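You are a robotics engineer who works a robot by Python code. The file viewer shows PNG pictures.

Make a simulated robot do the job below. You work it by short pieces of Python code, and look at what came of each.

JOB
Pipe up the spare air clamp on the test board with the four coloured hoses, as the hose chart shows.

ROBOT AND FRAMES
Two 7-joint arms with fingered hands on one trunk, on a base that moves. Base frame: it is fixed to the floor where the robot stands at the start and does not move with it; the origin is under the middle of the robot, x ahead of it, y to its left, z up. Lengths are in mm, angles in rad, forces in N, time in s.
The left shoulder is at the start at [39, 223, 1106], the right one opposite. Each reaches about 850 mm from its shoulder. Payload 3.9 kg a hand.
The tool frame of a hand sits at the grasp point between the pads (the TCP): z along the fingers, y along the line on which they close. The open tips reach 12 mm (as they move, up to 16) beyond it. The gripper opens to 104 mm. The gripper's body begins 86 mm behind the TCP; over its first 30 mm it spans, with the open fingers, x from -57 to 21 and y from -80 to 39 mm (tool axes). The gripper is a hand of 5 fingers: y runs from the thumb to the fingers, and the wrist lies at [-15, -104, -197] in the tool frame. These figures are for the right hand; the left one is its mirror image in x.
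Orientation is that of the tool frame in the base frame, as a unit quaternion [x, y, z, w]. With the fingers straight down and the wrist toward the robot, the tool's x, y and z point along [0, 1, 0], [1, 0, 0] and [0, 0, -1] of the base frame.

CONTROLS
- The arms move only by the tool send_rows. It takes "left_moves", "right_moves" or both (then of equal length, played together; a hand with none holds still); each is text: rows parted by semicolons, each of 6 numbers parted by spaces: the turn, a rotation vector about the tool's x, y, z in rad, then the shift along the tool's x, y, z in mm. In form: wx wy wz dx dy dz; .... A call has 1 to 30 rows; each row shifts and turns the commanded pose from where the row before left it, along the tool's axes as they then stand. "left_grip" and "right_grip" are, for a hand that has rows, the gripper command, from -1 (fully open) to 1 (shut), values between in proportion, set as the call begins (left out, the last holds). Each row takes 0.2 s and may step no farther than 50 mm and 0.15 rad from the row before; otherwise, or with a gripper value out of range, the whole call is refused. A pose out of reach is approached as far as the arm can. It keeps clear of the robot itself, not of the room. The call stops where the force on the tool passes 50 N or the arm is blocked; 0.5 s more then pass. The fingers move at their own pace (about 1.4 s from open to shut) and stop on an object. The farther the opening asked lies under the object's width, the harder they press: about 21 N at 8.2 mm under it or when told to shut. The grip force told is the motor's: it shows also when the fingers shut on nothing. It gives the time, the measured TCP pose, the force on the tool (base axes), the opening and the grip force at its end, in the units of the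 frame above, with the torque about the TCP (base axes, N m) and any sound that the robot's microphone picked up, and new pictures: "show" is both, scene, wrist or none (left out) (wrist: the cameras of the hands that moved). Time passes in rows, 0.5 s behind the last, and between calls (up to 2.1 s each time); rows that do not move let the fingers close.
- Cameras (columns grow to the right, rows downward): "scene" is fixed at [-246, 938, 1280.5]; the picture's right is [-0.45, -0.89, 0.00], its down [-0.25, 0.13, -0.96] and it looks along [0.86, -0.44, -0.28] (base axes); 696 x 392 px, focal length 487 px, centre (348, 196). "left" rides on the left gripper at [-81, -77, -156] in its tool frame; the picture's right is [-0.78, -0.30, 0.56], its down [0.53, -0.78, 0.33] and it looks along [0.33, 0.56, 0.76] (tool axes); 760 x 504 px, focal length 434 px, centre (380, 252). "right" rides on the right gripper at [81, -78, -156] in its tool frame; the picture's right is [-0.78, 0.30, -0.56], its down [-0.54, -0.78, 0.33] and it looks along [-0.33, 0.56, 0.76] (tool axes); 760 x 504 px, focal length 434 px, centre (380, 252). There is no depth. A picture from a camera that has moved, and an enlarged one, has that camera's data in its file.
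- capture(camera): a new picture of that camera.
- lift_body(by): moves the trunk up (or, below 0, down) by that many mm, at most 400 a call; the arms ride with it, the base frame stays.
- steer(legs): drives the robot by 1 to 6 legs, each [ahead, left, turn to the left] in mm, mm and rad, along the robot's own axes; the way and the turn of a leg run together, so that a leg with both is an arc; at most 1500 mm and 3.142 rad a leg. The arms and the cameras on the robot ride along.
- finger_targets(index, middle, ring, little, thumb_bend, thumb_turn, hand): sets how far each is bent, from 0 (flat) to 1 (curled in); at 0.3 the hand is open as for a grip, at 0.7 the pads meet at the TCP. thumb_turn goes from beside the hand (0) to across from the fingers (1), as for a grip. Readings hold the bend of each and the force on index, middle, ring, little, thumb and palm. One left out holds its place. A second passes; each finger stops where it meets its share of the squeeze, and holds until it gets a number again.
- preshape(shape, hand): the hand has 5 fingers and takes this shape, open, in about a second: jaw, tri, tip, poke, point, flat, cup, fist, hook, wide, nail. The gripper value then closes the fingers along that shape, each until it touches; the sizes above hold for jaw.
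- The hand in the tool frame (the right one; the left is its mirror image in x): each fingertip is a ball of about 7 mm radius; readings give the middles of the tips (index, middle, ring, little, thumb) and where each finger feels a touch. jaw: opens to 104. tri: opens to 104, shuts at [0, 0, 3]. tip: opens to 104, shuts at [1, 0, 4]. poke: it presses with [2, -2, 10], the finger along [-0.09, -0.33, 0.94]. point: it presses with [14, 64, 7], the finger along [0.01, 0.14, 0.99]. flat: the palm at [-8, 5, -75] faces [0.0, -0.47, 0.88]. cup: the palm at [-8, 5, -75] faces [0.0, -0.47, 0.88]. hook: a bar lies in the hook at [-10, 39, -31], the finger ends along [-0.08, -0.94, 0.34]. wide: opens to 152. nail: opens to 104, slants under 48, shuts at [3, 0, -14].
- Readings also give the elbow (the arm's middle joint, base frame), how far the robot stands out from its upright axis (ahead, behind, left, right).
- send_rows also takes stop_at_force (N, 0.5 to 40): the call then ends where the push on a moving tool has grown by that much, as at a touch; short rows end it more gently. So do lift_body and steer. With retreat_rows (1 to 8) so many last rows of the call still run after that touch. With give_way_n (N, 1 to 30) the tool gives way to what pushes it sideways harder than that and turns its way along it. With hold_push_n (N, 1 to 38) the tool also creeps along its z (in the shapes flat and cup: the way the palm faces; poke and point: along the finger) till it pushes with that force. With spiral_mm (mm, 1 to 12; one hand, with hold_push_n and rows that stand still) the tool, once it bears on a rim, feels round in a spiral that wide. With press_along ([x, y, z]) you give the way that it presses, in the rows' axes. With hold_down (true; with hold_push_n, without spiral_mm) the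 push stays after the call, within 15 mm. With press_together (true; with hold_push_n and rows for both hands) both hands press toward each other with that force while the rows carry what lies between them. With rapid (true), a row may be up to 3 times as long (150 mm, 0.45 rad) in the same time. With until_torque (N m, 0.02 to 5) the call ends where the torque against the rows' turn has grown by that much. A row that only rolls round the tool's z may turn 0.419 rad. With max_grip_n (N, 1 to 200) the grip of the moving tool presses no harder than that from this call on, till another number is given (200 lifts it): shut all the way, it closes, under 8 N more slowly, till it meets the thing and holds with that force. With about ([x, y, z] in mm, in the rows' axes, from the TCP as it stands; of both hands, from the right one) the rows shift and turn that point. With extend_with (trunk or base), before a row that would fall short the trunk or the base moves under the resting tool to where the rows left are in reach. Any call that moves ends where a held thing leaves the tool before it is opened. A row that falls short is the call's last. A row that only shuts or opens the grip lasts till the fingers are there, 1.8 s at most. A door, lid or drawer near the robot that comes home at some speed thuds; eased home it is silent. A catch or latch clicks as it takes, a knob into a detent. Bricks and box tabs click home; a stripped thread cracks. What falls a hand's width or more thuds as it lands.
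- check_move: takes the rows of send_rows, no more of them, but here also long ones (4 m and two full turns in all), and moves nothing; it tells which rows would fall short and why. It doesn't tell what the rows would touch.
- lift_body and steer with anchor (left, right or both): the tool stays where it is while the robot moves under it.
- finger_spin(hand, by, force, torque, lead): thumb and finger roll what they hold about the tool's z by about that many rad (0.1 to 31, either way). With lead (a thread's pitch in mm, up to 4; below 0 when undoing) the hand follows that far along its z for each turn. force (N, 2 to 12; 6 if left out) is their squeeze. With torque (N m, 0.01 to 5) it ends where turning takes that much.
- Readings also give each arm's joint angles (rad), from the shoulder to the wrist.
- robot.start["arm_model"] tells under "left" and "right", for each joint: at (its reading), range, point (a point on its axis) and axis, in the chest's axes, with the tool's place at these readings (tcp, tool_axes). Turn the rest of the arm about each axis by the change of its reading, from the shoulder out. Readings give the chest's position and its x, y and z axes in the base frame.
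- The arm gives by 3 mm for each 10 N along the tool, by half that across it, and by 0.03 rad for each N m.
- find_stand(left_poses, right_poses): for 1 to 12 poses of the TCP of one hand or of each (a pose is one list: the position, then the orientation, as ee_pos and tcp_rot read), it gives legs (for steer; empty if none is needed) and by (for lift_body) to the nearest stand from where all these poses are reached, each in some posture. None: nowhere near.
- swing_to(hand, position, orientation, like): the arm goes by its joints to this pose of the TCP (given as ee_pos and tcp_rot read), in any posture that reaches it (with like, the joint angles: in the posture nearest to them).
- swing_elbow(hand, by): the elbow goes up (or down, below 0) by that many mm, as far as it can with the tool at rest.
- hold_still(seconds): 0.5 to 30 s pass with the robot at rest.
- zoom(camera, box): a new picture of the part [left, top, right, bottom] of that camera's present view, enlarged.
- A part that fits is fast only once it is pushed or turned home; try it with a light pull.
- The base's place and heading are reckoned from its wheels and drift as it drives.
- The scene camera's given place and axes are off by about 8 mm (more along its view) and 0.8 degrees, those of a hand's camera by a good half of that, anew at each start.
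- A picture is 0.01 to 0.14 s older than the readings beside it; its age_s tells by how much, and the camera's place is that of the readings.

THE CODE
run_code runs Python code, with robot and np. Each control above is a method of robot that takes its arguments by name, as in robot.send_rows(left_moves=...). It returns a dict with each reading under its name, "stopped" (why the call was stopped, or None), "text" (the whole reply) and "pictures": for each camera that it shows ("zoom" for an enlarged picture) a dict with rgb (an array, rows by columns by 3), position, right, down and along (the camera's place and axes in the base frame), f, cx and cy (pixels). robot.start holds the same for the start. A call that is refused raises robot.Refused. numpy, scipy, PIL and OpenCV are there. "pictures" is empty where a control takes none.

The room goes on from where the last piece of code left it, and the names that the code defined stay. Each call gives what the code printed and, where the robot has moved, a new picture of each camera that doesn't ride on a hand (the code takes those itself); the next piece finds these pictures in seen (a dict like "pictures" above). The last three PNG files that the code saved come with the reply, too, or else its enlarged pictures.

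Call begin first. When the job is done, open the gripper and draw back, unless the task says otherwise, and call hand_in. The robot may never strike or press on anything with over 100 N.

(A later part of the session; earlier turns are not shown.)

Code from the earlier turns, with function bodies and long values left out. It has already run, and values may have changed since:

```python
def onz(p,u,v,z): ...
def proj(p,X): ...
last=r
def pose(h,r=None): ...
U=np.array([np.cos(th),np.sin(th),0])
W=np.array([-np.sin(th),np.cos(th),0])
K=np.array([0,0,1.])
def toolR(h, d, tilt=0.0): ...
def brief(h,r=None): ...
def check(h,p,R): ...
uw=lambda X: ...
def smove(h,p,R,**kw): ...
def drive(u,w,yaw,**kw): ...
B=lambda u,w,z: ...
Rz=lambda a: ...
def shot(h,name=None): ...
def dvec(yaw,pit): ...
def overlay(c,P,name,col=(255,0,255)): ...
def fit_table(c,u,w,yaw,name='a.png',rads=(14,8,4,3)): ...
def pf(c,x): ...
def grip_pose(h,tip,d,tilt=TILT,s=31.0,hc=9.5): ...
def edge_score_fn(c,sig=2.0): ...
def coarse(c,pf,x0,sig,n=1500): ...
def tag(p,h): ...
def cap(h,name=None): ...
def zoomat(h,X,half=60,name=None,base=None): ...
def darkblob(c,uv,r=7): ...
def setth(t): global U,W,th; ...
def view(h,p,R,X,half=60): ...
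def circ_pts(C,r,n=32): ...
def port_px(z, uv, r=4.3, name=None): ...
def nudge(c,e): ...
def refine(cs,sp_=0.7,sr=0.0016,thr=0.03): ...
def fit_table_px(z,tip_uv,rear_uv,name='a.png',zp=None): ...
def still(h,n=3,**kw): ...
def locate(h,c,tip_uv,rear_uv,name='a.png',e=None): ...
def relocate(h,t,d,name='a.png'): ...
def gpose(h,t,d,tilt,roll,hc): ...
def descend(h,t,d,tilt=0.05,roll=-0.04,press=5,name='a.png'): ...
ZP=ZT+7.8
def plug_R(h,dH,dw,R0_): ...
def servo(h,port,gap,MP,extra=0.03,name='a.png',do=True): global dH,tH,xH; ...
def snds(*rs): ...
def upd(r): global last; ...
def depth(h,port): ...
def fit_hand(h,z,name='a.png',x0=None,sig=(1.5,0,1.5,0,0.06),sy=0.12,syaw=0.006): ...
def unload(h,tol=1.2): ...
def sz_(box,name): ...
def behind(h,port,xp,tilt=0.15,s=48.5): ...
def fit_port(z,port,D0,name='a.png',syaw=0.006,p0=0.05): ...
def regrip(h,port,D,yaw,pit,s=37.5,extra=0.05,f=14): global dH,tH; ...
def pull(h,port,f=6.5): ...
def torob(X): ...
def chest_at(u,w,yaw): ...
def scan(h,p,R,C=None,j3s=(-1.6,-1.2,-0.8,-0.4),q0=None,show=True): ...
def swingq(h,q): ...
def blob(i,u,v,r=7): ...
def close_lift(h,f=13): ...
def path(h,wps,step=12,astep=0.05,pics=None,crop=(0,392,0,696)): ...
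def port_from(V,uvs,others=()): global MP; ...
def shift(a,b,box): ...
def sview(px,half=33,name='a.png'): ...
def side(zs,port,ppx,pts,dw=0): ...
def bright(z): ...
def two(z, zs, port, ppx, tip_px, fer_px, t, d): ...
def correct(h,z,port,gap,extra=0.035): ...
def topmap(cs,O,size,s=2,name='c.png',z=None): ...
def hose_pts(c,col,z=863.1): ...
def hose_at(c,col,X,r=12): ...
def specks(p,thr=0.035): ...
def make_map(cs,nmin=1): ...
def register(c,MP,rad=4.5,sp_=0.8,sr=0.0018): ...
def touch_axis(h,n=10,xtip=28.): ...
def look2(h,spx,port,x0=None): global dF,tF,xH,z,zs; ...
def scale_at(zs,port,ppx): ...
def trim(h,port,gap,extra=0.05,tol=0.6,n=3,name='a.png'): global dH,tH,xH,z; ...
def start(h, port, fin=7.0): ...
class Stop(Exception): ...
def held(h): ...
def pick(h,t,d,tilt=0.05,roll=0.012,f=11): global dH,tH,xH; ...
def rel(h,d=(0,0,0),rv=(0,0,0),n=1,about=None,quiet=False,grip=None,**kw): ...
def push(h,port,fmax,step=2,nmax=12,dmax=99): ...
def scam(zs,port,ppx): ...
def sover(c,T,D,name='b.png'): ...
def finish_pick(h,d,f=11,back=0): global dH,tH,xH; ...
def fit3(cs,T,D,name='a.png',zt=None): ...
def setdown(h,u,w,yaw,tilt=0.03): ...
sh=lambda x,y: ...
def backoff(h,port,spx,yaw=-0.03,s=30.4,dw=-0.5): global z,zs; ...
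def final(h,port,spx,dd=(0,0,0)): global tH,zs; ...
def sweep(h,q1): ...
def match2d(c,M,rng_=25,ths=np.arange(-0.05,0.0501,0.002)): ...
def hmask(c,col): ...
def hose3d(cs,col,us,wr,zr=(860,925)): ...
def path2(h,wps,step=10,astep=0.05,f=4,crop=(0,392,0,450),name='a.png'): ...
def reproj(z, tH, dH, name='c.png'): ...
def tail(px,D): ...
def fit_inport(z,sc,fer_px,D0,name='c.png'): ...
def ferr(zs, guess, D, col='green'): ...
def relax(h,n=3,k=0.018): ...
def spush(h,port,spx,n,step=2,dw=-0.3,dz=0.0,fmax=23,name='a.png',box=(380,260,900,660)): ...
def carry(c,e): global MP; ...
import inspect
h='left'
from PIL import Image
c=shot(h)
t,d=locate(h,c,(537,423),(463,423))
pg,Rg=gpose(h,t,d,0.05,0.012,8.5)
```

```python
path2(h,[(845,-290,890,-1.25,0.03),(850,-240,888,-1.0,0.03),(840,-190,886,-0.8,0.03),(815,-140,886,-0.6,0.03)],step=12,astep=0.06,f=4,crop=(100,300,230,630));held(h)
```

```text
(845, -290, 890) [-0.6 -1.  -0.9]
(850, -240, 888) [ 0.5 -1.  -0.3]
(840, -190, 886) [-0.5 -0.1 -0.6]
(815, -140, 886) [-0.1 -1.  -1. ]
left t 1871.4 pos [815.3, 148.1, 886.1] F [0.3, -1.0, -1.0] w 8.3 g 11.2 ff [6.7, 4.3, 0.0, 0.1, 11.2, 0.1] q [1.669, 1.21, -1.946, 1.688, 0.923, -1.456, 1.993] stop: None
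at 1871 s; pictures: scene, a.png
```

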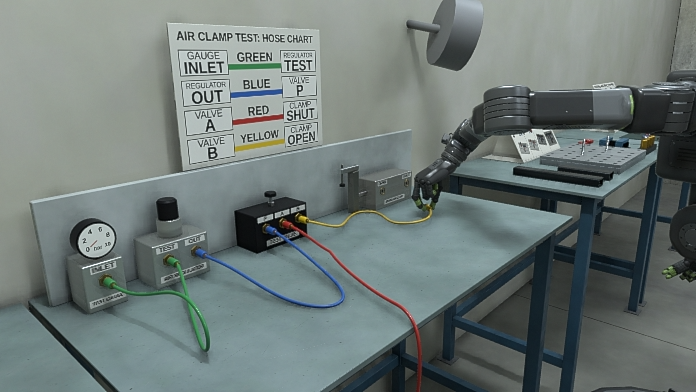

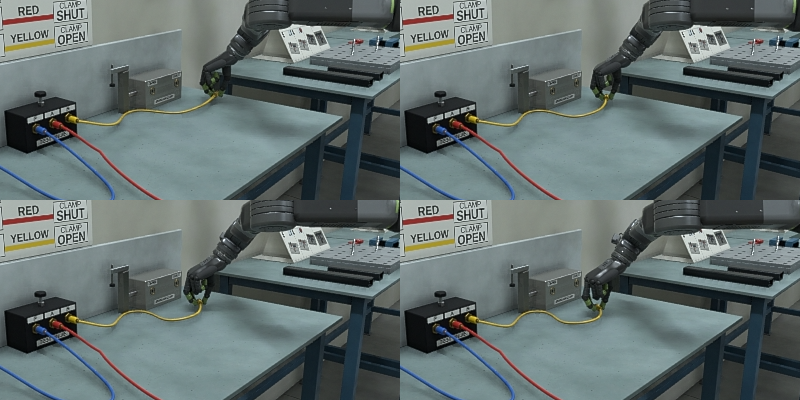

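```python
setdown(h,815,-140,-0.6);brief(h)
rel(h,K*50,n=4,quiet=True);upd(robot.hold_still(seconds=0.8));c=shot(h);Image.fromarray(c['rgb']).save('a.png')
z=sz_([290,150,450,240],'b.png')
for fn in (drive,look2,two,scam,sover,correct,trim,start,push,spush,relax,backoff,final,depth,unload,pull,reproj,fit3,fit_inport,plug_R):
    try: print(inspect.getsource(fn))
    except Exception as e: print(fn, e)
```

```text
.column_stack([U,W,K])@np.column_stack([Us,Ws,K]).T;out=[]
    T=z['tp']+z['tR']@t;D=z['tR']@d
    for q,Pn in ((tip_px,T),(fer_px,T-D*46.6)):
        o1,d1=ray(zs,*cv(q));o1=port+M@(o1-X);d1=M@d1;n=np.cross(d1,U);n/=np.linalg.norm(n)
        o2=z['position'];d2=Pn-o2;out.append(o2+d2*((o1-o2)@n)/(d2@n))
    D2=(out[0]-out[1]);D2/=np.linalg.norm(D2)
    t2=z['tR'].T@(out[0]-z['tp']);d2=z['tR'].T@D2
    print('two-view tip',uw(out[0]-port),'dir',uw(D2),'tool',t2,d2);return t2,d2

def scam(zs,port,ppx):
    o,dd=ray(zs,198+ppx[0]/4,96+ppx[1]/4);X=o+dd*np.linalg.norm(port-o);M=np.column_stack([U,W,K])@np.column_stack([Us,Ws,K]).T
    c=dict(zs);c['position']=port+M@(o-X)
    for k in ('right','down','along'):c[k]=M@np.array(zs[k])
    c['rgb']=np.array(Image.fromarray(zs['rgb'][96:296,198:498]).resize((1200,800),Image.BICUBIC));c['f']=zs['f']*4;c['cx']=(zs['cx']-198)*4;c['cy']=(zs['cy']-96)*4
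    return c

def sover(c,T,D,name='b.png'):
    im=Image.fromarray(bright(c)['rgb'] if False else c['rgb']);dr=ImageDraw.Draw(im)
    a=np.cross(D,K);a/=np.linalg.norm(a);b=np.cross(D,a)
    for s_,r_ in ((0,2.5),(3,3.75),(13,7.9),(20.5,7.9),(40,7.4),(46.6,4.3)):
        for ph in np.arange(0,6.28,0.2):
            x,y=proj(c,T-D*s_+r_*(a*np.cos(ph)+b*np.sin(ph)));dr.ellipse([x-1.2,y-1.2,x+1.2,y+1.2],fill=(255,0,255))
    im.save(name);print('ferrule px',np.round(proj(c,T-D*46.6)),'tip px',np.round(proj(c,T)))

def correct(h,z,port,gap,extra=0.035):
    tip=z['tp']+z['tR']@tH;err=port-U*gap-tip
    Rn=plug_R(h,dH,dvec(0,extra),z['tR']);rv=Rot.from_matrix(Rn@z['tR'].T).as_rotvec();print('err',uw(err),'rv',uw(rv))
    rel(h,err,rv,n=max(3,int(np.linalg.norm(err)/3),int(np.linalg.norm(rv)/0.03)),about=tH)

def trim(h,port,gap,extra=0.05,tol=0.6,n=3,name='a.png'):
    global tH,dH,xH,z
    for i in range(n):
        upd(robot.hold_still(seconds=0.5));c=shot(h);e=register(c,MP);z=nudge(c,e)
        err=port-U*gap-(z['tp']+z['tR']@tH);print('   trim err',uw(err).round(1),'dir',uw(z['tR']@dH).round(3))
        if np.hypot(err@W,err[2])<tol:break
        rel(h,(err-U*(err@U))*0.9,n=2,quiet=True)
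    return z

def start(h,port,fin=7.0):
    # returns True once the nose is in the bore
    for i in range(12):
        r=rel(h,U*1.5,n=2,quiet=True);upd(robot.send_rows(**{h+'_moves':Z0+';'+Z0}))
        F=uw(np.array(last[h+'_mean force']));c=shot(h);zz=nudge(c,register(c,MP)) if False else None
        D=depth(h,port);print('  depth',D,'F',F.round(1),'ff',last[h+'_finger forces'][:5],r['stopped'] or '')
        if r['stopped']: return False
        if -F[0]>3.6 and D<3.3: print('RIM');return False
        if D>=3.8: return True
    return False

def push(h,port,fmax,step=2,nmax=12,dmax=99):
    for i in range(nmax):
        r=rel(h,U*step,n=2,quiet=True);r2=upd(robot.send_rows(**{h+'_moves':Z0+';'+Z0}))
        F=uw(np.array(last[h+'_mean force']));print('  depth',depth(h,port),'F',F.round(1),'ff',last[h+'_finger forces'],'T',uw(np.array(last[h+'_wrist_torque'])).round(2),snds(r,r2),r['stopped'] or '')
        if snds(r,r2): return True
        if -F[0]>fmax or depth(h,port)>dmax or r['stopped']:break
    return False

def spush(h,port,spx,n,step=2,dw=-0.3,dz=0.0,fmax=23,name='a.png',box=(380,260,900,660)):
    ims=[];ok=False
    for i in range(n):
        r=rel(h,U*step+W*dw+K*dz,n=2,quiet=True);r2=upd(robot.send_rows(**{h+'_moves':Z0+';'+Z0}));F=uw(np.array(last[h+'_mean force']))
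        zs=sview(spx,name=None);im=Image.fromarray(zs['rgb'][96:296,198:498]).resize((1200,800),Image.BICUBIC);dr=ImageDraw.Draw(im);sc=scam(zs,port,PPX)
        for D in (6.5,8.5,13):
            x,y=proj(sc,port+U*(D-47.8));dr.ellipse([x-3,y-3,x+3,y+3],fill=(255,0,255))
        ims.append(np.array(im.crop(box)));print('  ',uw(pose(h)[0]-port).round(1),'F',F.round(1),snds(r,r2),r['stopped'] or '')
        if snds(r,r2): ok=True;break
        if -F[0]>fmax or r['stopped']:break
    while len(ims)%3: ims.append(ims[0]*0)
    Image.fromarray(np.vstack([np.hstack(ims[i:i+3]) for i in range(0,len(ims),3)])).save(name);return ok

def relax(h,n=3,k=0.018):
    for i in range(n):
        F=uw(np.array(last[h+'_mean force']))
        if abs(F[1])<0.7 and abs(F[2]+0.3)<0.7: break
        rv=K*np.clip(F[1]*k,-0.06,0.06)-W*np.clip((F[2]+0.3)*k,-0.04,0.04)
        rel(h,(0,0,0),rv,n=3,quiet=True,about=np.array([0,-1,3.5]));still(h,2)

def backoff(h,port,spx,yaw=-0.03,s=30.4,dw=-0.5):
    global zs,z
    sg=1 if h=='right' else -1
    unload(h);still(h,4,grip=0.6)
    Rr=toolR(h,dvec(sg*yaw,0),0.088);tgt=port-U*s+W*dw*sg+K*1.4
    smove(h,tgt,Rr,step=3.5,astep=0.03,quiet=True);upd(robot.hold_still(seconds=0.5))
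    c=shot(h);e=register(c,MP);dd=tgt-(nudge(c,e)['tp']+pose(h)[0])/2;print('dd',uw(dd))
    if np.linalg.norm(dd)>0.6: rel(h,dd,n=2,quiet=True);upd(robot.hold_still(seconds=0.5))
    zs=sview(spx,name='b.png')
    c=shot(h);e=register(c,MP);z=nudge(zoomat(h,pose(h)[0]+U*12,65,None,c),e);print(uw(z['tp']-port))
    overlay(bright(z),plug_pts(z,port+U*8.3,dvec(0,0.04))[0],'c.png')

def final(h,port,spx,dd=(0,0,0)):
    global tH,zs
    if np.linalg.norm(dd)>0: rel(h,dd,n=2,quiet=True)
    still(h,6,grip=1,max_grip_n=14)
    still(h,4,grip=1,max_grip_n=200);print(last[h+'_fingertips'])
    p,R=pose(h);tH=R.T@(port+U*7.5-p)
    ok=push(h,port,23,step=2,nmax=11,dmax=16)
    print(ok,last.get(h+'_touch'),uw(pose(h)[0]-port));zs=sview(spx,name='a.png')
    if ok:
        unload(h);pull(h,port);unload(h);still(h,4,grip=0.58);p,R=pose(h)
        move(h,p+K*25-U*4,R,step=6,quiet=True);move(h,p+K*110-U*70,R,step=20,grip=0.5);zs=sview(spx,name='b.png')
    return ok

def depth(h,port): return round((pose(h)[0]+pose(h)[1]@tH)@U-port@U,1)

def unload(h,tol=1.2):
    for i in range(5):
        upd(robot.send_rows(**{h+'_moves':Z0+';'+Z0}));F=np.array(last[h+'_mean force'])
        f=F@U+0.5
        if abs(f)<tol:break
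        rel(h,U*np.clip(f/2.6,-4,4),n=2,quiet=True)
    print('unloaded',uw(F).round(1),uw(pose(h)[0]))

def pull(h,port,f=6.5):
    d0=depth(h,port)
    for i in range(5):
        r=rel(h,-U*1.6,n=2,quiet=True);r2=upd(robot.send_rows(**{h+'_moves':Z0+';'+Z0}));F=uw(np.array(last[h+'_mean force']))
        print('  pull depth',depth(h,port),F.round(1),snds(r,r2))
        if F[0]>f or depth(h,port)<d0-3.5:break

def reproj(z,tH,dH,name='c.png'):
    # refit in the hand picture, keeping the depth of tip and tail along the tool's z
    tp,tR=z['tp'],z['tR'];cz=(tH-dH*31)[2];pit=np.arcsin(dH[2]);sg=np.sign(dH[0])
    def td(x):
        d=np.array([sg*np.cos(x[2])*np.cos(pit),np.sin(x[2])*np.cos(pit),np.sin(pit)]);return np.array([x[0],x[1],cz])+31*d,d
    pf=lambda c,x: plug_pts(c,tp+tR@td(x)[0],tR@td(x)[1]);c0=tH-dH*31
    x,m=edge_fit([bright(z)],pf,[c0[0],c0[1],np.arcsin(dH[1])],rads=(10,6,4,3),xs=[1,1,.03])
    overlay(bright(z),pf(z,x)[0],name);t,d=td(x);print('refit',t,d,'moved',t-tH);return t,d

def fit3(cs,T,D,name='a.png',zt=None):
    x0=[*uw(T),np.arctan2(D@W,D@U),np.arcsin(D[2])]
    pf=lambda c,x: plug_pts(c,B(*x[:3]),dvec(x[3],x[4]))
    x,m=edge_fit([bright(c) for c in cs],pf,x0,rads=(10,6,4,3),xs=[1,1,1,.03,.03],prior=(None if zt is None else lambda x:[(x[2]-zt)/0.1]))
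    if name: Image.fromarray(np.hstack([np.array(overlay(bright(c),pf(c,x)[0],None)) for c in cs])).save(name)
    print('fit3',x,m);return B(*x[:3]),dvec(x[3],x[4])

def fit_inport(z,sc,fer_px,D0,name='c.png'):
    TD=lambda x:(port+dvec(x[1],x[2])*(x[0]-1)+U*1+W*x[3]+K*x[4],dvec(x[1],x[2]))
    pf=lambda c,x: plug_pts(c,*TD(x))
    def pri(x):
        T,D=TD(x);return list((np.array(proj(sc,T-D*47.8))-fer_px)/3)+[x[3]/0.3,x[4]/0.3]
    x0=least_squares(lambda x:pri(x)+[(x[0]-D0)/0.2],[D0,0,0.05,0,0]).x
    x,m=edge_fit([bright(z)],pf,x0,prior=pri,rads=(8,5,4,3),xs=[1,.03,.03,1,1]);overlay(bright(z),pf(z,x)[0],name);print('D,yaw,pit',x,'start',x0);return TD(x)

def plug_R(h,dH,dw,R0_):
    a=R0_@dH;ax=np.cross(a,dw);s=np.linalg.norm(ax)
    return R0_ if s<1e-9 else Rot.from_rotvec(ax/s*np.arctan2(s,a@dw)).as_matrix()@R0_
at 1881 s; pictures: scene, a.png, b.png
```

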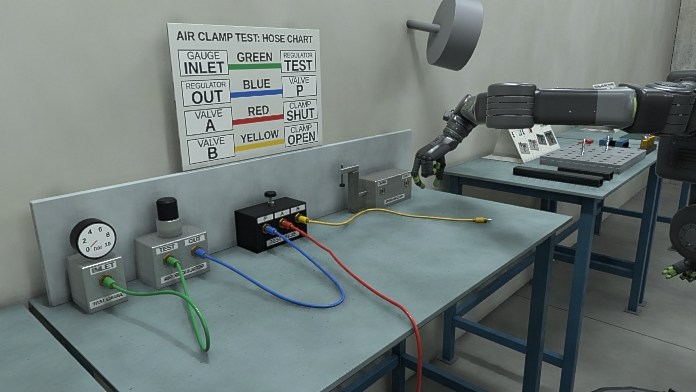

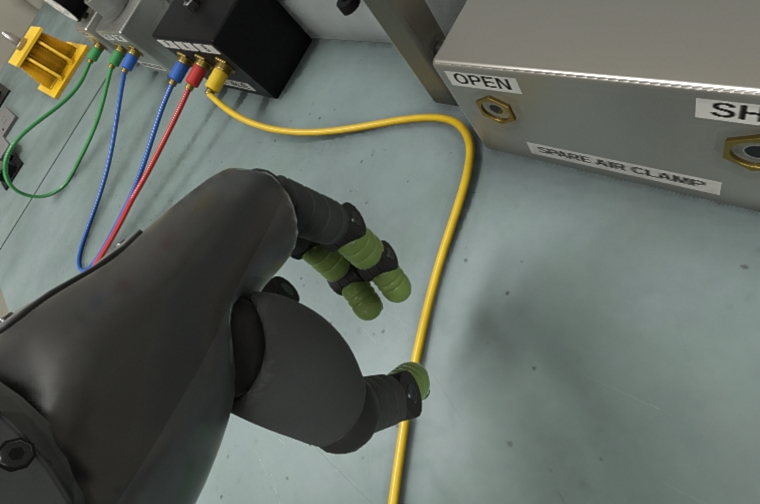

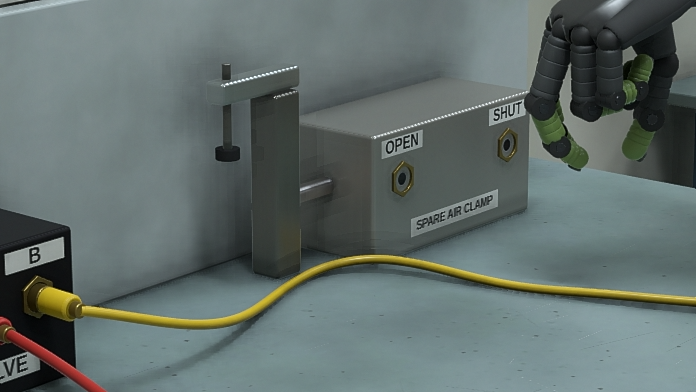

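```python
cs=shot('scene');a=onz(cs,492,220,ZP);b=onz(cs,476,219,ZP);print(uw(a),uw(b))
r=smove(h,B(690,-190,975),toolR(h,dvec(-2.0,0),0.05),step=20,astep=0.08,quiet=True);brief(h)
upd(robot.hold_still(seconds=0.8));c=shot(h);Image.fromarray(c['rgb']).save('a.png');print(last['left_joint angles'])
```

```text
[ 635.874 -173.523  868.1  ] [ 670.523 -152.371  868.1  ]
left t 1885.1 pos [713.4, 57.6, 974.7] F [0.6, -0.2, 0.8] w 27.9 g 0.1 ff [0.0, 0.1, 0.0, 0.0, 0.0, 0.1] q [1.758, 1.768, -1.703, 2.194, 1.318, -0.995, 0.478] stop: None
[1.758, 1.768, -1.703, 2.194, 1.318, -0.995, 0.48]
at 1886 s; pictures: scene, a.png
```

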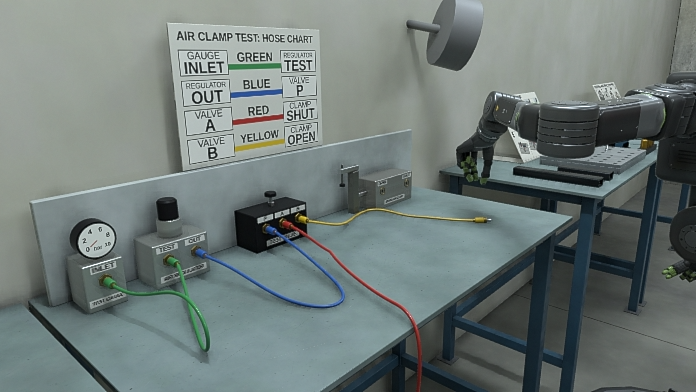

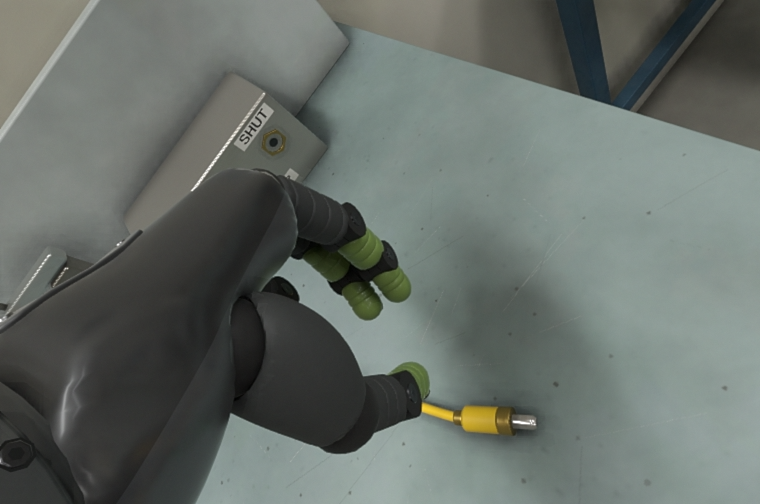

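```python
t,d=locate(h,c,(537,423),(463,419))
pg,Rg=gpose(h,t,d,0.05,0.012,8.5);tx=check(h,pg,Rg);print(tx[:200])
if tx.startswith('every'):
    z=pick(h,t,d);brief(h)
```

```text
plug [ 646.379 -188.955   -2.437    0.024   -0.002] score 0.8 med 0.34
every row is in reach
left fingertips at the last pose, as now bent (base frame): [[701.0, 52.0, 869.0], [710.0, 67.0, 868.0], [696.0, 97.0, 926.0], [701.0, 108.0, 933.0], [669.0, 80.0, 870.0]]
plug [ 645.354 -190.144   -2.426    0.064    0.002] score 0.84 med 0.24
correct [-2.593 -1.95  -4.977] [ 0.001 -0.002  0.014]
left t 1890.8 pos [ 666.3 -171.8  876. ] F [0.7 0.3 0.5] w 27.9 ff [0.1, 0.1, 0.1, 0.1, 0.1] 
  NEW stopped in row 12 (left hand) the force on the tool changed by as much as was asked; the commanded pose now lies on the row's line, as far along as the tool got
left t 1893.7 pos [ 667.8 -173.2  872.2] F [ 0.1 -0.1  2.5] w 27.2 ff [0.1, 2.4, 0.1, 0.0, 0.0] stopped in row 12 (left hand): the force on the tool changed by as much as was asked; the commanded pose now lies on the row's line, as far along as the tool got
[None, [12.0, 16.9, 12.3], None, None, None] [[-8.9, 19.4, 3.8], [7.9, 18.9, 3.3], [24.8, -7.3, -54.5], [36.2, -8.3, -62.0], [0.6, -21.3, 2.8]]
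left t 1894.4 pos [ 666.6 -172.7  872.2] Fm [0.3 0.1 2.7] w 27.5 ff [0.1, 2.8, 0.1, 0.0, 0.0] [None, [13.6, 18.8, 11.8], None, None, None] 
  press 3.15 [0.0, 3.1, 0.1, 0.0, 0.0, 0.1]
  press 5.82 [0.0, 6.1, 0.1, 0.0, 0.0, 0.0]
left t 1899.2 pos [ 666.3 -173.   871.8] Fm [ 0.8 -0.9  5. ] w 13.0 ff [8.5, 2.4, 0.0, 0.1, 5.7] [[-5.3, 11.4, 8.9], [8.1, 6.5, 3.5], None, None, [-0.2, -8.3, 3.4]] 
left t 1899.9 pos [ 666.3 -172.8  871.5] Fm [ 0.4 -1.1  4.7] w 12.5 ff [5.3, 7.5, 0.1, 0.0, 9.6] [[-7.8, 8.0, 3.2], [11.6, 8.9, 6.3], None, None, [0.7, -7.8, 2.5]] 
left t 1902.0 pos [ 666.2 -171.8  878. ] Fm [0.4 0.2 0. ] w 12.2 ff [4.8, 4.4, 0.0, 0.1, 9.2] [[-8.9, 7.2, 3.4], [8.3, 6.7, 3.3], None, None, [0.1, -8.5, 3.1]] 
[[-7.7, 12.0, 4.4], [8.4, 12.0, 3.0], [24.3, -3.7, -65.4], [36.6, -5.3, -70.6], [0.2, -13.0, 3.4]]
touch [[-7.8, 6.9, 2.9], [9.3, 6.6, 3.1], [0.1, -8.1, 2.9]] y -0.65 yaw 0.019 pen 0.05 z 3.0
in hand [ 2.21  -0.216  3.089 -0.013 -0.028] score 0.65 med 0.08 tip [-28.775  -0.621   2.224]
in hand [ 2.261 -0.361  2.817 -0.005 -0.013] score 0.65 med 0.09 tip [-28.736  -0.528   2.399]
left t 1904.6 pos [684.7, 67.2, 878.3] F [0.6, -0.4, -0.8] w 12.2 g 10.9 ff [4.7, 4.4, 0.1, 0.0, 9.2, 0.0] q [1.597, 1.778, -1.887, 2.032, 1.669, -0.674, -0.319] stop: None
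at 1905 s; pictures: scene, a.png
```

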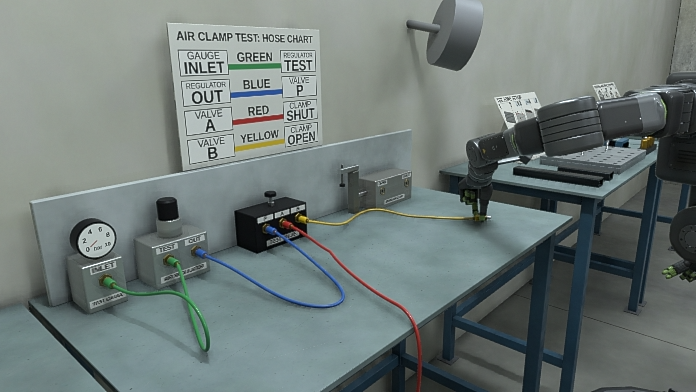

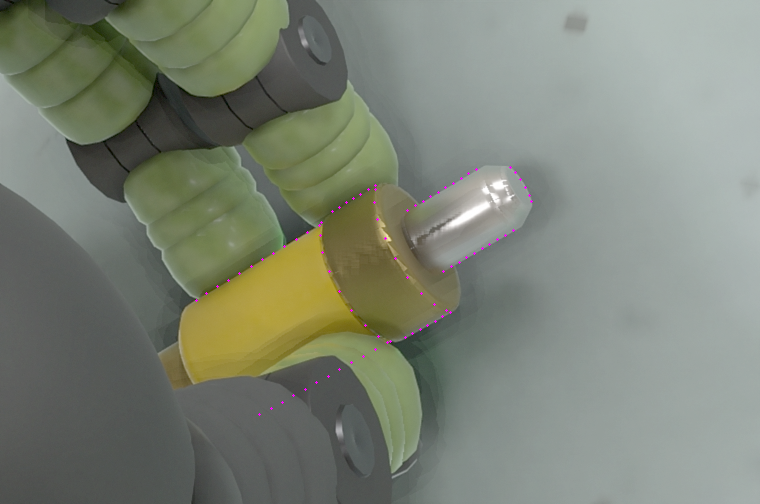

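```python
path2(h,[(690,-230,930,-2.0,0.03),(700,-245,1000,-1.8,0.03),(710,-245,1070,-1.7,0.03)],step=14,astep=0.06,f=4,crop=(100,300,230,630));held(h)
```

```text
(690, -230, 930) [-0.5  0.1 -0.6]
(700, -245, 1000) [-0.6  0.3 -0.1]
(710, -245, 1070) [ 0.4  0.6 -0.9]
left t 1914.9 pos [750.6, 13.5, 1070.2] F [0.2, 0.7, -0.9] w 12.3 g 11.0 ff [4.7, 4.6, 0.0, 0.0, 9.2, 0.1] q [1.829, 1.48, -1.456, 2.201, 1.26, -1.443, 0.993] stop: None
at 1915 s; pictures: scene, a.png
```

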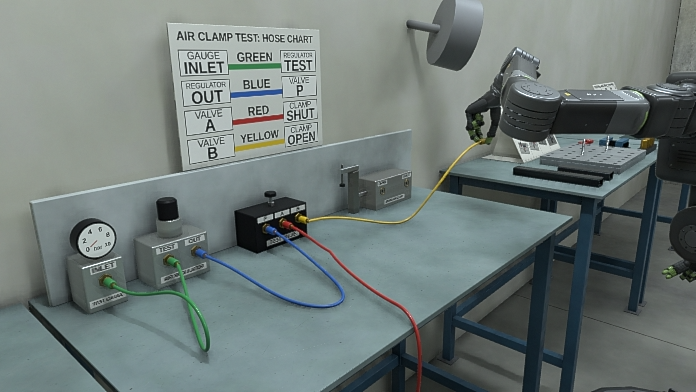

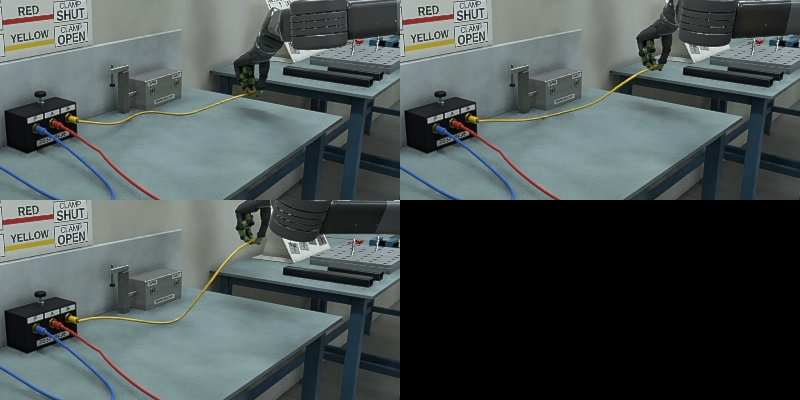

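```python
path2(h,[(770,-235,1030,-1.5,0.03),(830,-225,980,-1.25,0.03),(850,-210,930,-1.05,0.03),(850,-190,890,-0.9,0.03)],step=14,astep=0.06,f=4,crop=(100,300,230,630));held(h)
```

```text
(770, -235, 1030) [ 0.8  0.2 -0.5]
(830, -225, 980) [-0.1 -0.3  0.4]
(850, -210, 930) [ 0.8 -0.4  0.2]
(850, -190, 890) [-0.7 -0.1  0.3]
left t 1926.9 pos [863.6, 113.1, 890.2] F [-0.6, -0.3, 0.3] w 13.0 g 11.2 ff [4.9, 4.8, 0.1, 0.1, 9.7, 0.1] q [1.443, 1.152, -1.641, 1.627, 0.833, -1.363, 1.703] stop: None
at 1927 s; pictures: scene, a.png
```

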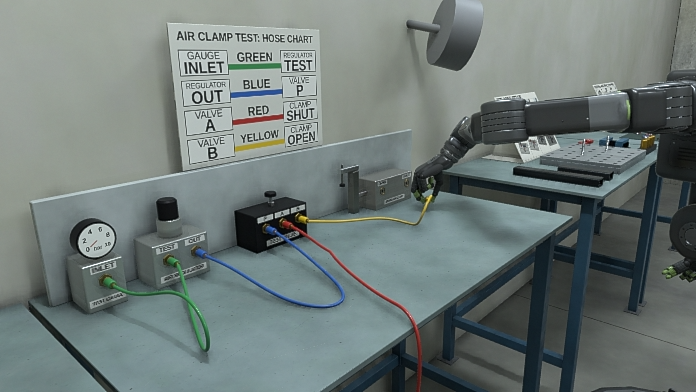

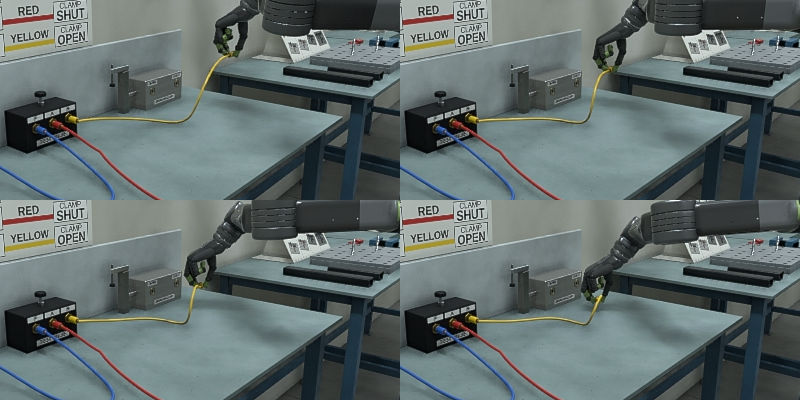

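```python
setdown(h,820,-215,-0.8);brief(h)
rel(h,K*60,n=4,quiet=True);upd(robot.hold_still(seconds=0.8));c=shot(h);Image.fromarray(c['rgb']).save('a.png')
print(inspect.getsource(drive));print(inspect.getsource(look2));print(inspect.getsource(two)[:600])
```

```text
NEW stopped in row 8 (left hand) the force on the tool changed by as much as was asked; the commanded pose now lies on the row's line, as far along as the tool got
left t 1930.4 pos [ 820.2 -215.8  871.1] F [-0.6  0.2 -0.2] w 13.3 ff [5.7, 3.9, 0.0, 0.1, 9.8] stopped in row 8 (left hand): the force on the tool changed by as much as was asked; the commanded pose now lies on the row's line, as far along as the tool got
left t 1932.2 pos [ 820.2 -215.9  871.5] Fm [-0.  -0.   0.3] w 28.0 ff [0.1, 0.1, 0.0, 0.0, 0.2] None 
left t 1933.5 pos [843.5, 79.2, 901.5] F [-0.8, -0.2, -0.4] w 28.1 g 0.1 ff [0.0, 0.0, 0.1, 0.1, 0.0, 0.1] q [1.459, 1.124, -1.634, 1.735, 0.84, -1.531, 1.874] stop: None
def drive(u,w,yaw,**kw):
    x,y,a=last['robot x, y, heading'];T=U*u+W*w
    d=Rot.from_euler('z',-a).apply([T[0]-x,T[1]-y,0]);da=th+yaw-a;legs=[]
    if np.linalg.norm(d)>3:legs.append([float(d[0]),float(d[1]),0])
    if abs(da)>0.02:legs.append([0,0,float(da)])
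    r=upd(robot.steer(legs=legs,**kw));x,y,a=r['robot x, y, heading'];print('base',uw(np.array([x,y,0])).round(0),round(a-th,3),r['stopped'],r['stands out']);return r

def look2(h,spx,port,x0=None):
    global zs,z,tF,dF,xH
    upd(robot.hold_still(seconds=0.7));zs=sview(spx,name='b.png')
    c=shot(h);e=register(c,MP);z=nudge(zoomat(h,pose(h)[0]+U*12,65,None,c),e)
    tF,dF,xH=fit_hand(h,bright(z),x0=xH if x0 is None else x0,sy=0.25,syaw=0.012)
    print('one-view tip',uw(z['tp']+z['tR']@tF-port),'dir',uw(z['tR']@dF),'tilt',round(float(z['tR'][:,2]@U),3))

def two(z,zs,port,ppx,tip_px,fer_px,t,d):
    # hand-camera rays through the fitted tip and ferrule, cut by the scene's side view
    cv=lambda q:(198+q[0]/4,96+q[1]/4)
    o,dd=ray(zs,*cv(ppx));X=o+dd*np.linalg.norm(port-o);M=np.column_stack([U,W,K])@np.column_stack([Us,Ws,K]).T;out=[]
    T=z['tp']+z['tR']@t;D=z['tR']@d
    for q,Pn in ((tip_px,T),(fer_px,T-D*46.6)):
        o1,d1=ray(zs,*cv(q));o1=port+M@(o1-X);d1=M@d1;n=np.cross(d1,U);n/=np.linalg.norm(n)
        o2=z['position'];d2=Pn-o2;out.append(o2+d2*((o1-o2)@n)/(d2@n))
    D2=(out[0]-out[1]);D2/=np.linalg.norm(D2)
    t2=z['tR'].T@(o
at 1936 s; pictures: scene, a.png
```

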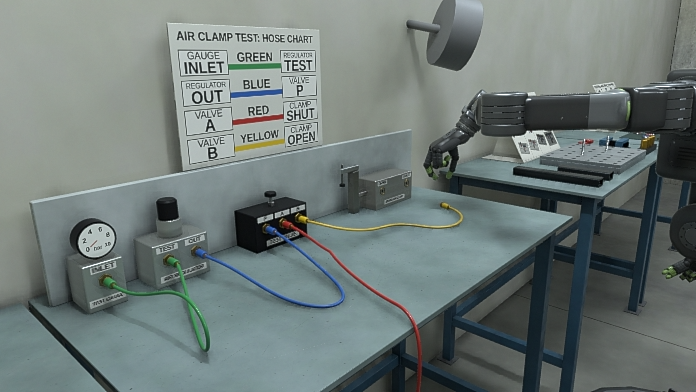

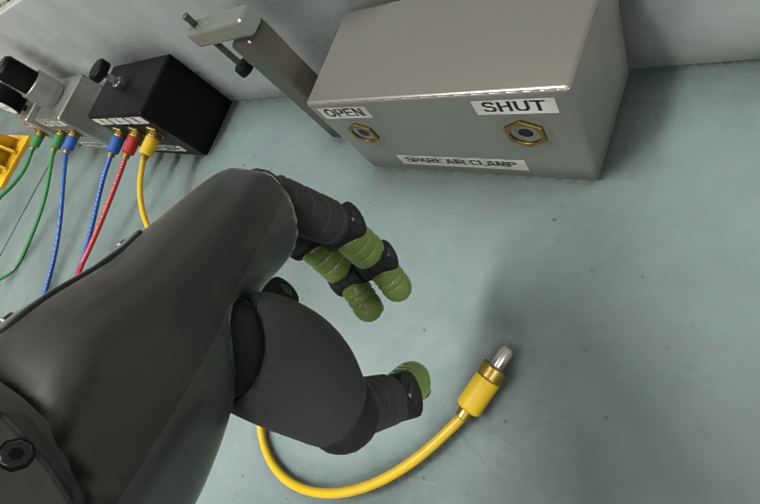

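```python
smove(h,B(760,-120,1070),toolR(h,dvec(-0.7,0),0.2),step=20,astep=0.08,quiet=True);brief(h)
drive(196,-460,-0.55)
print([ (k,last[k]) for k in last if 'chest' in k])
```

```text
left t 1938.1 pos [754.0, 147.7, 1069.1] F [0.9, 0.0, 0.7] w 28.1 g 0.0 ff [0.0, 0.0, 0.0, 0.1, 0.0, 0.0] q [1.677, 1.525, -1.374, 2.039, 1.009, -1.74, 1.716] stop: None
base [ 197. -463.    0.] -0.551 None [427.0, 371.0, 616.0, 503.0]
[('chest position', [321.5, -359.4, 1180.0]), ('chest axes', [[0.979, -0.2011, -0.0341], [0.2012, 0.9795, -0.0007], [0.0335, -0.0062, 0.9994]])]
at 1940 s; pictures: scene
```

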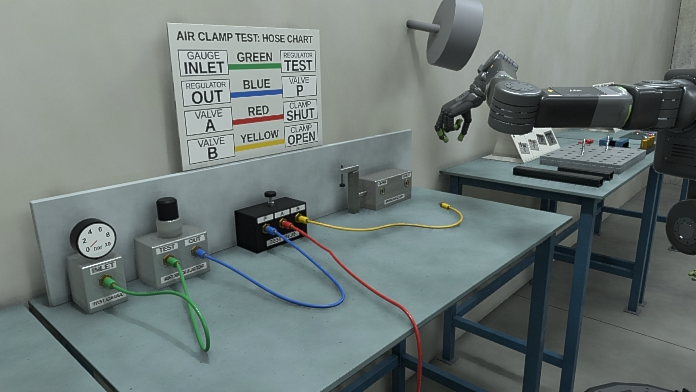

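```python
print(uw(pose('right')[0]),uw(np.array(last['right_elbow'])))
r=upd(robot.lift_body(by=-85));brief(h);print(last['chest position'],uw(pose(h)[0]))
Rr=toolR(h,dvec(0,0),0.085)
_=scan(h,B(925,-101,916),Rr,q0=last['left_joint angles'],j3s=(-1.9,-1.6,-1.3,-1.0))
print(check(h,B(925,-101,916),Rr)[:200])
```

```text
[ 249.207 -906.826  576.8  ] [ -44.807 -688.011  882.8  ]
left t 1941.7 pos [833.9, 50.7, 987.0] F [0.8, 0.1, -0.1] w 28.1 g 0.1 ff [0.0, 0.0, 0.0, 0.0, 0.0, 0.1] q [1.028, 1.606, -0.623, 2.103, 1.054, -1.74, 1.717] stop: None
[346.3, -363.9, 1094.3] [ 800.774 -238.163  987.   ]
0 [ 1.96  1.25 -1.9   1.15  1.06 -1.74  1.99] margin 0.26 elbow [ 611.  -96. 1118.]
1 [ 1.76  1.26 -1.6   1.15  0.95 -1.8   1.95] margin 0.21 elbow [ 611.  -95. 1099.]
2 [ 1.55  1.25 -1.3   1.15  0.83 -1.85  1.91] margin 0.15 elbow [ 612.  -96. 1080.]
3 [ 1.35  1.22 -1.    1.15  0.71 -1.91  1.85] margin 0.1 elbow [ 614. -100. 1060.]
every row is in reach
left fingertips at the last pose, as now bent (base frame): [[906.0, 243.0, 911.0], [889.0, 237.0, 909.0], [879.0, 204.0, 967.0], [869.0, 199.0, 973.0], [912.0, 201.0, 911.0]]
at 1942 s; pictures: scene
```

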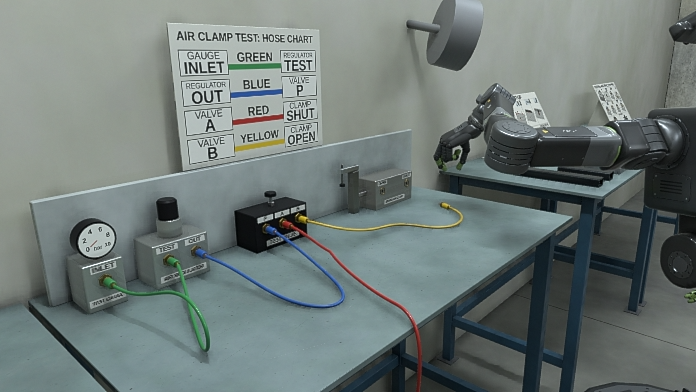

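```python
FACE=950.4;w=-101;X=B(FACE,w,914.9)
v1=view(h,B(FACE-88,w-2,945),toolR(h,dvec(-1.1,0),0.1),X,50);brief(h)
Image.fromarray(np.hstack([v1[0]['rgb'],v1[1]['rgb']])).save('a.png')
```

```text
left t 1945.5 pos [846.3, 199.5, 942.0] F [0.1, 0.0, -0.4] w 28.1 g 0.0 ff [0.1, 0.0, 0.0, 0.0, 0.1, 0.0] q [1.007, 1.838, -0.915, 1.73, 1.206, -1.121, 1.138] stop: None
at 1946 s; pictures: scene, a.png
```

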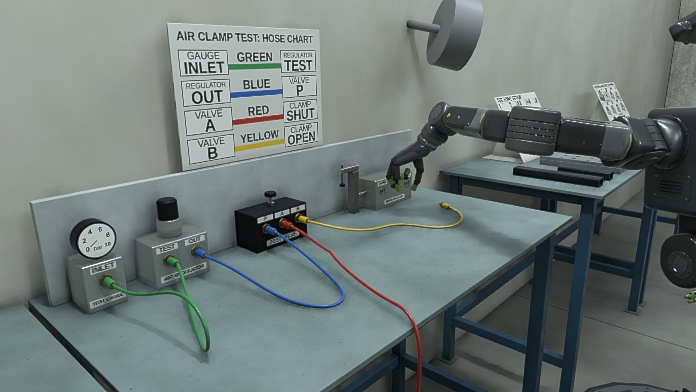

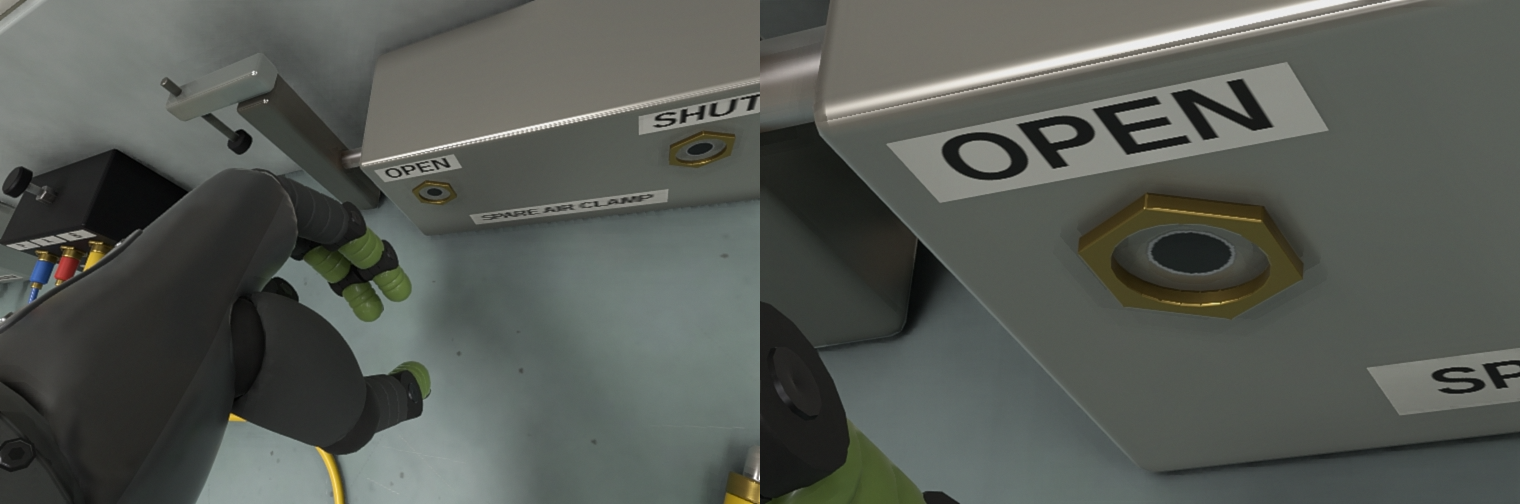

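```python
c1,z1=v1
pO=onz(z1,*port_px(z1,(431,252)),914.9)
zS=zoomat(h,onz(c1,702,149,914.9),50,'b.png',c1)
pS=onz(zS,*port_px(zS,proj(zS,onz(c1,702,149,914.9))),914.9)
print(uw(pO),uw(pS),'heading err',np.arctan2(-(pO-pS)@U,(pO-pS)@W))
```

```text
port [ 949.806 -106.662  914.735] r 4.28 med 0.21
port [ 949.521 -225.506  915.231] r 4.32 med 0.23
[ 949.699 -106.737  914.9  ] [ 949.736 -225.562  914.9  ] heading err 0.00031451947529332464
at 1946 s; pictures: b.png
```

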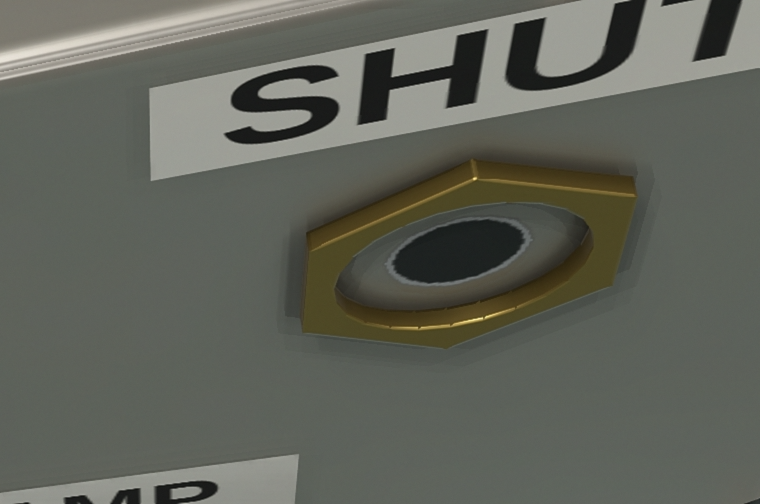

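```python
FACE=949.7;w=-106.7;X=B(FACE,w,914.9)
v2=view(h,B(FACE-78,w+60,945),toolR(h,dvec(-1.0,0),0.25),X,50);brief(h)
oth=[]
for du,yw in ((72,-0.4),(47,-0.08),(30,-0.05)):
    r=smove(h,B(FACE-du,w,924),toolR(h,dvec(yw,0),0.08),step=10,astep=0.06,quiet=True)
    if r is None:break
    upd(robot.hold_still(seconds=0.8));oth.append(shot(h));brief(h)
smove(h,B(FACE-90,w-20,940),toolR(h,dvec(-0.3,0),0.08),step=12,astep=0.06,quiet=True)
Image.fromarray(np.vstack([np.hstack([v2[0]['rgb'],v2[1]['rgb']]),np.hstack([oth[0]['rgb'],oth[-1]['rgb']])])).save('a.png')
```

```text
left t 1947.7 pos [835.5, 252.4, 946.3] F [-0.3, -0.4, -0.6] w 28.1 g 0.0 ff [0.0, 0.0, 0.0, 0.1, 0.1, 0.1] q [1.047, 1.923, -1.038, 1.609, 1.351, -0.922, 1.1] stop: None
left t 1951.1 pos [863.2, 202.0, 922.9] F [0.2, -0.5, -0.7] w 28.1 g 0.0 ff [0.1, 0.0, 0.1, 0.0, 0.1, 0.0] q [0.993, 1.504, -0.738, 1.592, 0.873, -1.751, 1.705] stop: None
left t 1953.5 pos [882.1, 208.2, 924.5] F [-0.6, -0.3, -0.7] w 28.1 g 0.0 ff [0.0, 0.1, 0.0, 0.0, 0.0, 0.0] q [1.124, 1.285, -0.716, 1.354, 0.681, -1.981, 1.817] stop: None
left t 1955.2 pos [900.4, 214.6, 923.2] F [0.2, -0.8, 0.9] w 28.1 g 0.0 ff [0.1, 0.1, 0.1, 0.0, 0.0, 0.1] q [1.203, 1.201, -0.74, 1.213, 0.588, -1.977, 1.758] stop: None
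at 1957 s; pictures: scene, a.png
```

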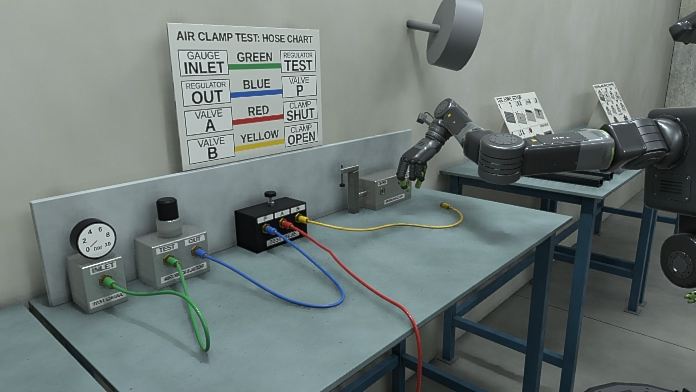

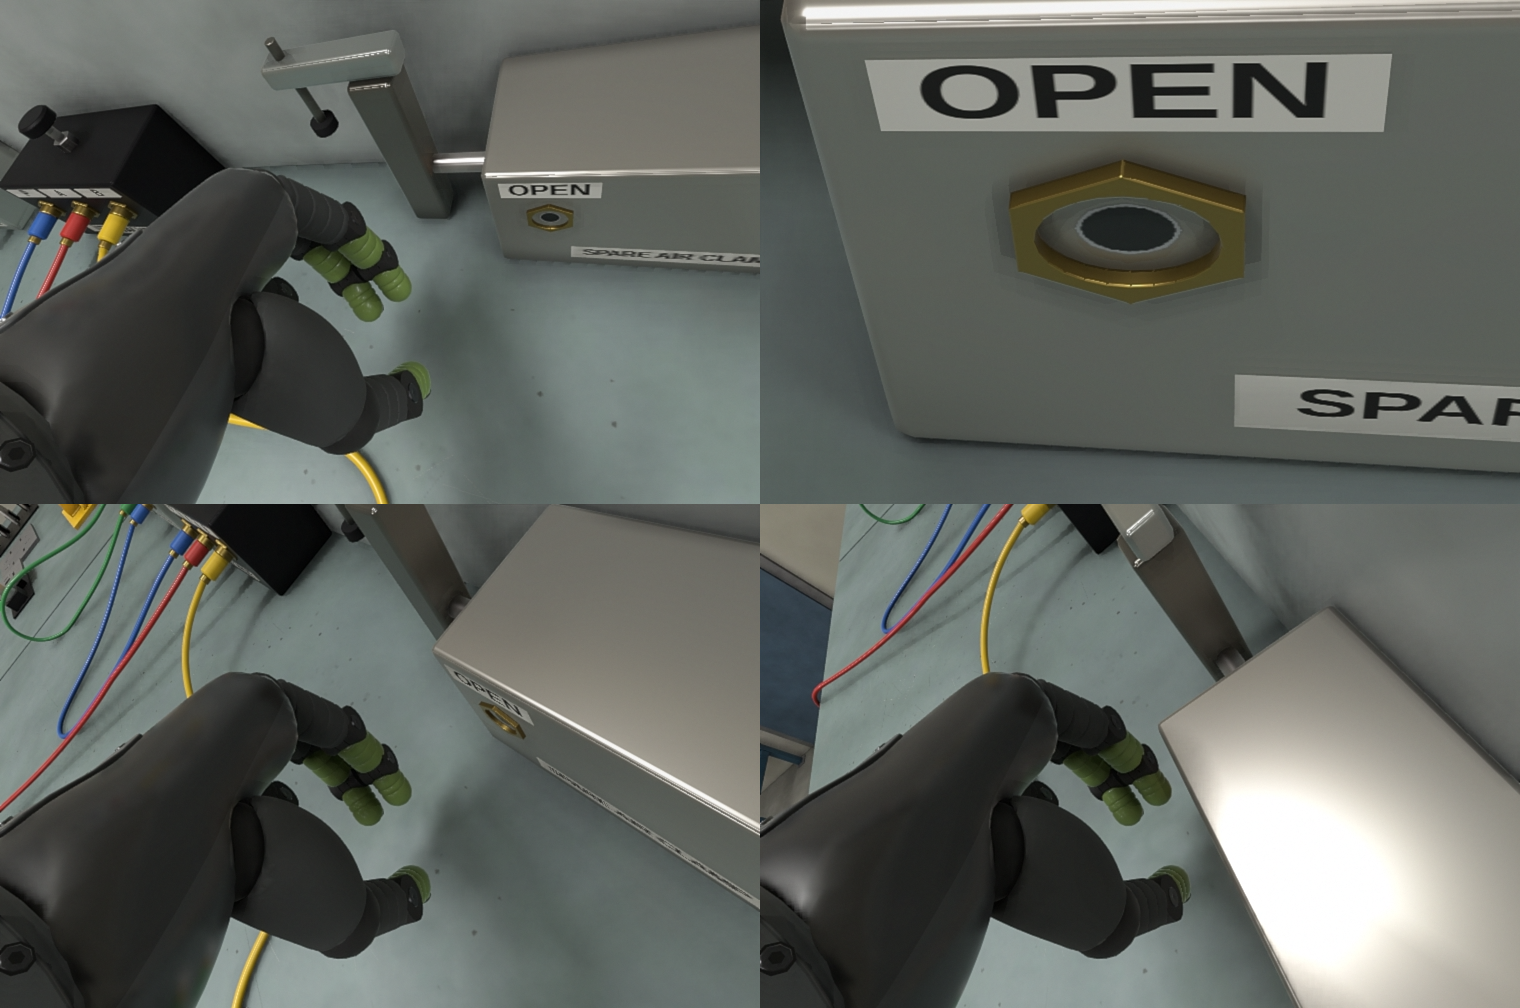

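```python
port,_=port_from([v1,v2],[(431,252),(368,228)],oth)
portO=port.copy()
upd(robot.swing_elbow(hand=h,by=50));brief(h)
r=smove(h,B(835,-215,950),toolR(h,dvec(-0.5,0),0.05),step=15,astep=0.08,quiet=True);brief(h)
upd(robot.hold_still(seconds=0.8));c=shot(h);Image.fromarray(c['rgb']).save('a.png')
```

```text
matches [(1, 0, 8), (2, 0, 7), (2, 1, 7), (3, 0, 4), (3, 1, 5), (3, 2, 16), (4, 0, 4), (4, 1, 4), (4, 2, 15), (4, 3, 19)] med 0.06
port [ 950.811 -105.11   914.741] r 4.3 med 0.22
port [ 950.813 -105.166  914.731] r 4.32 med 0.24
tri [ 950.716 -105.179  914.892] [0.0, 0.0]
port [ 950.711 -105.181  914.9  ]
left t 1959.9 pos [852.3, 175.7, 943.2] F [0.4, 0.4, 2.5] w 28.1 g 0.2 ff [0.1, 0.0, 0.0, 0.0, 0.1, 0.1] q [2.29, 1.48, -2.096, 1.648, 0.984, -1.81, 1.908] stop: None
left t 1961.8 pos [855.4, 83.8, 947.7] F [0.1, 0.5, 0.3] w 28.1 g 0.0 ff [0.0, 0.1, 0.0, 0.1, 0.0, 0.0] q [2.248, 1.393, -2.026, 1.836, 1.072, -1.874, 1.941] stop: None
at 1963 s; pictures: scene, a.png
```

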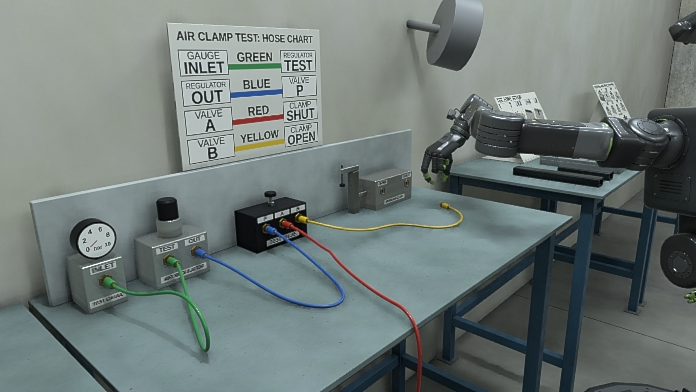

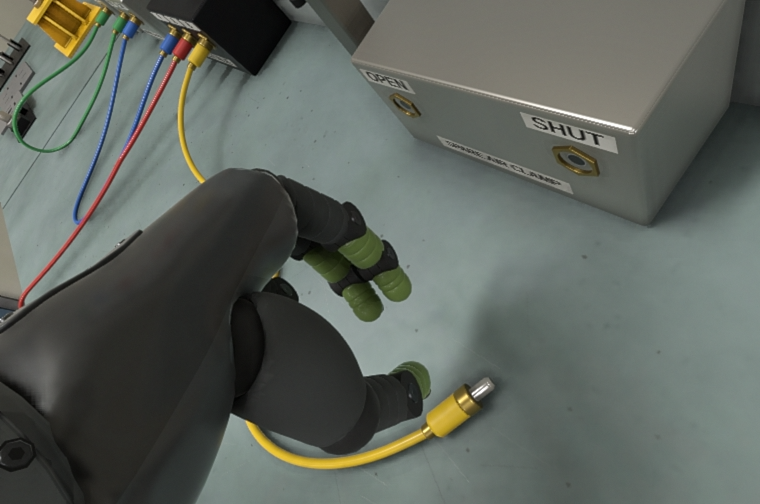

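```python
t,d=locate(h,c,(493,381),(432,425),name='b.png')
pg,Rg=gpose(h,t,d,0.05,0.012,8.5);print(check(h,pg,Rg)[:200])
_=scan(h,pg,Rg,q0=last['left_joint angles'],j3s=(-2.0,-1.6))
spx=(388,190);zs=sview(spx,name='a.png')
```

```text
plug [ 837.536 -234.614   -0.306    0.023    0.003] score 0.86 med 0.24
every row is in reach
left fingertips at the last pose, as now bent (base frame): [[847.0, 86.0, 869.0], [829.0, 86.0, 868.0], [811.0, 58.0, 926.0], [800.0, 57.0, 933.0], [840.0, 45.0, 870.0]]
0 [ 2.01  1.37 -2.    1.87  1.09 -1.83  2.29] margin 0.17 elbow [ 586.  -66. 1108.]
1 [ 1.66  1.38 -1.6   1.87  1.03 -1.9   2.25] margin 0.11 elbow [ 586.  -64. 1087.]
at 1963 s; pictures: scene, b.png, a.png
```

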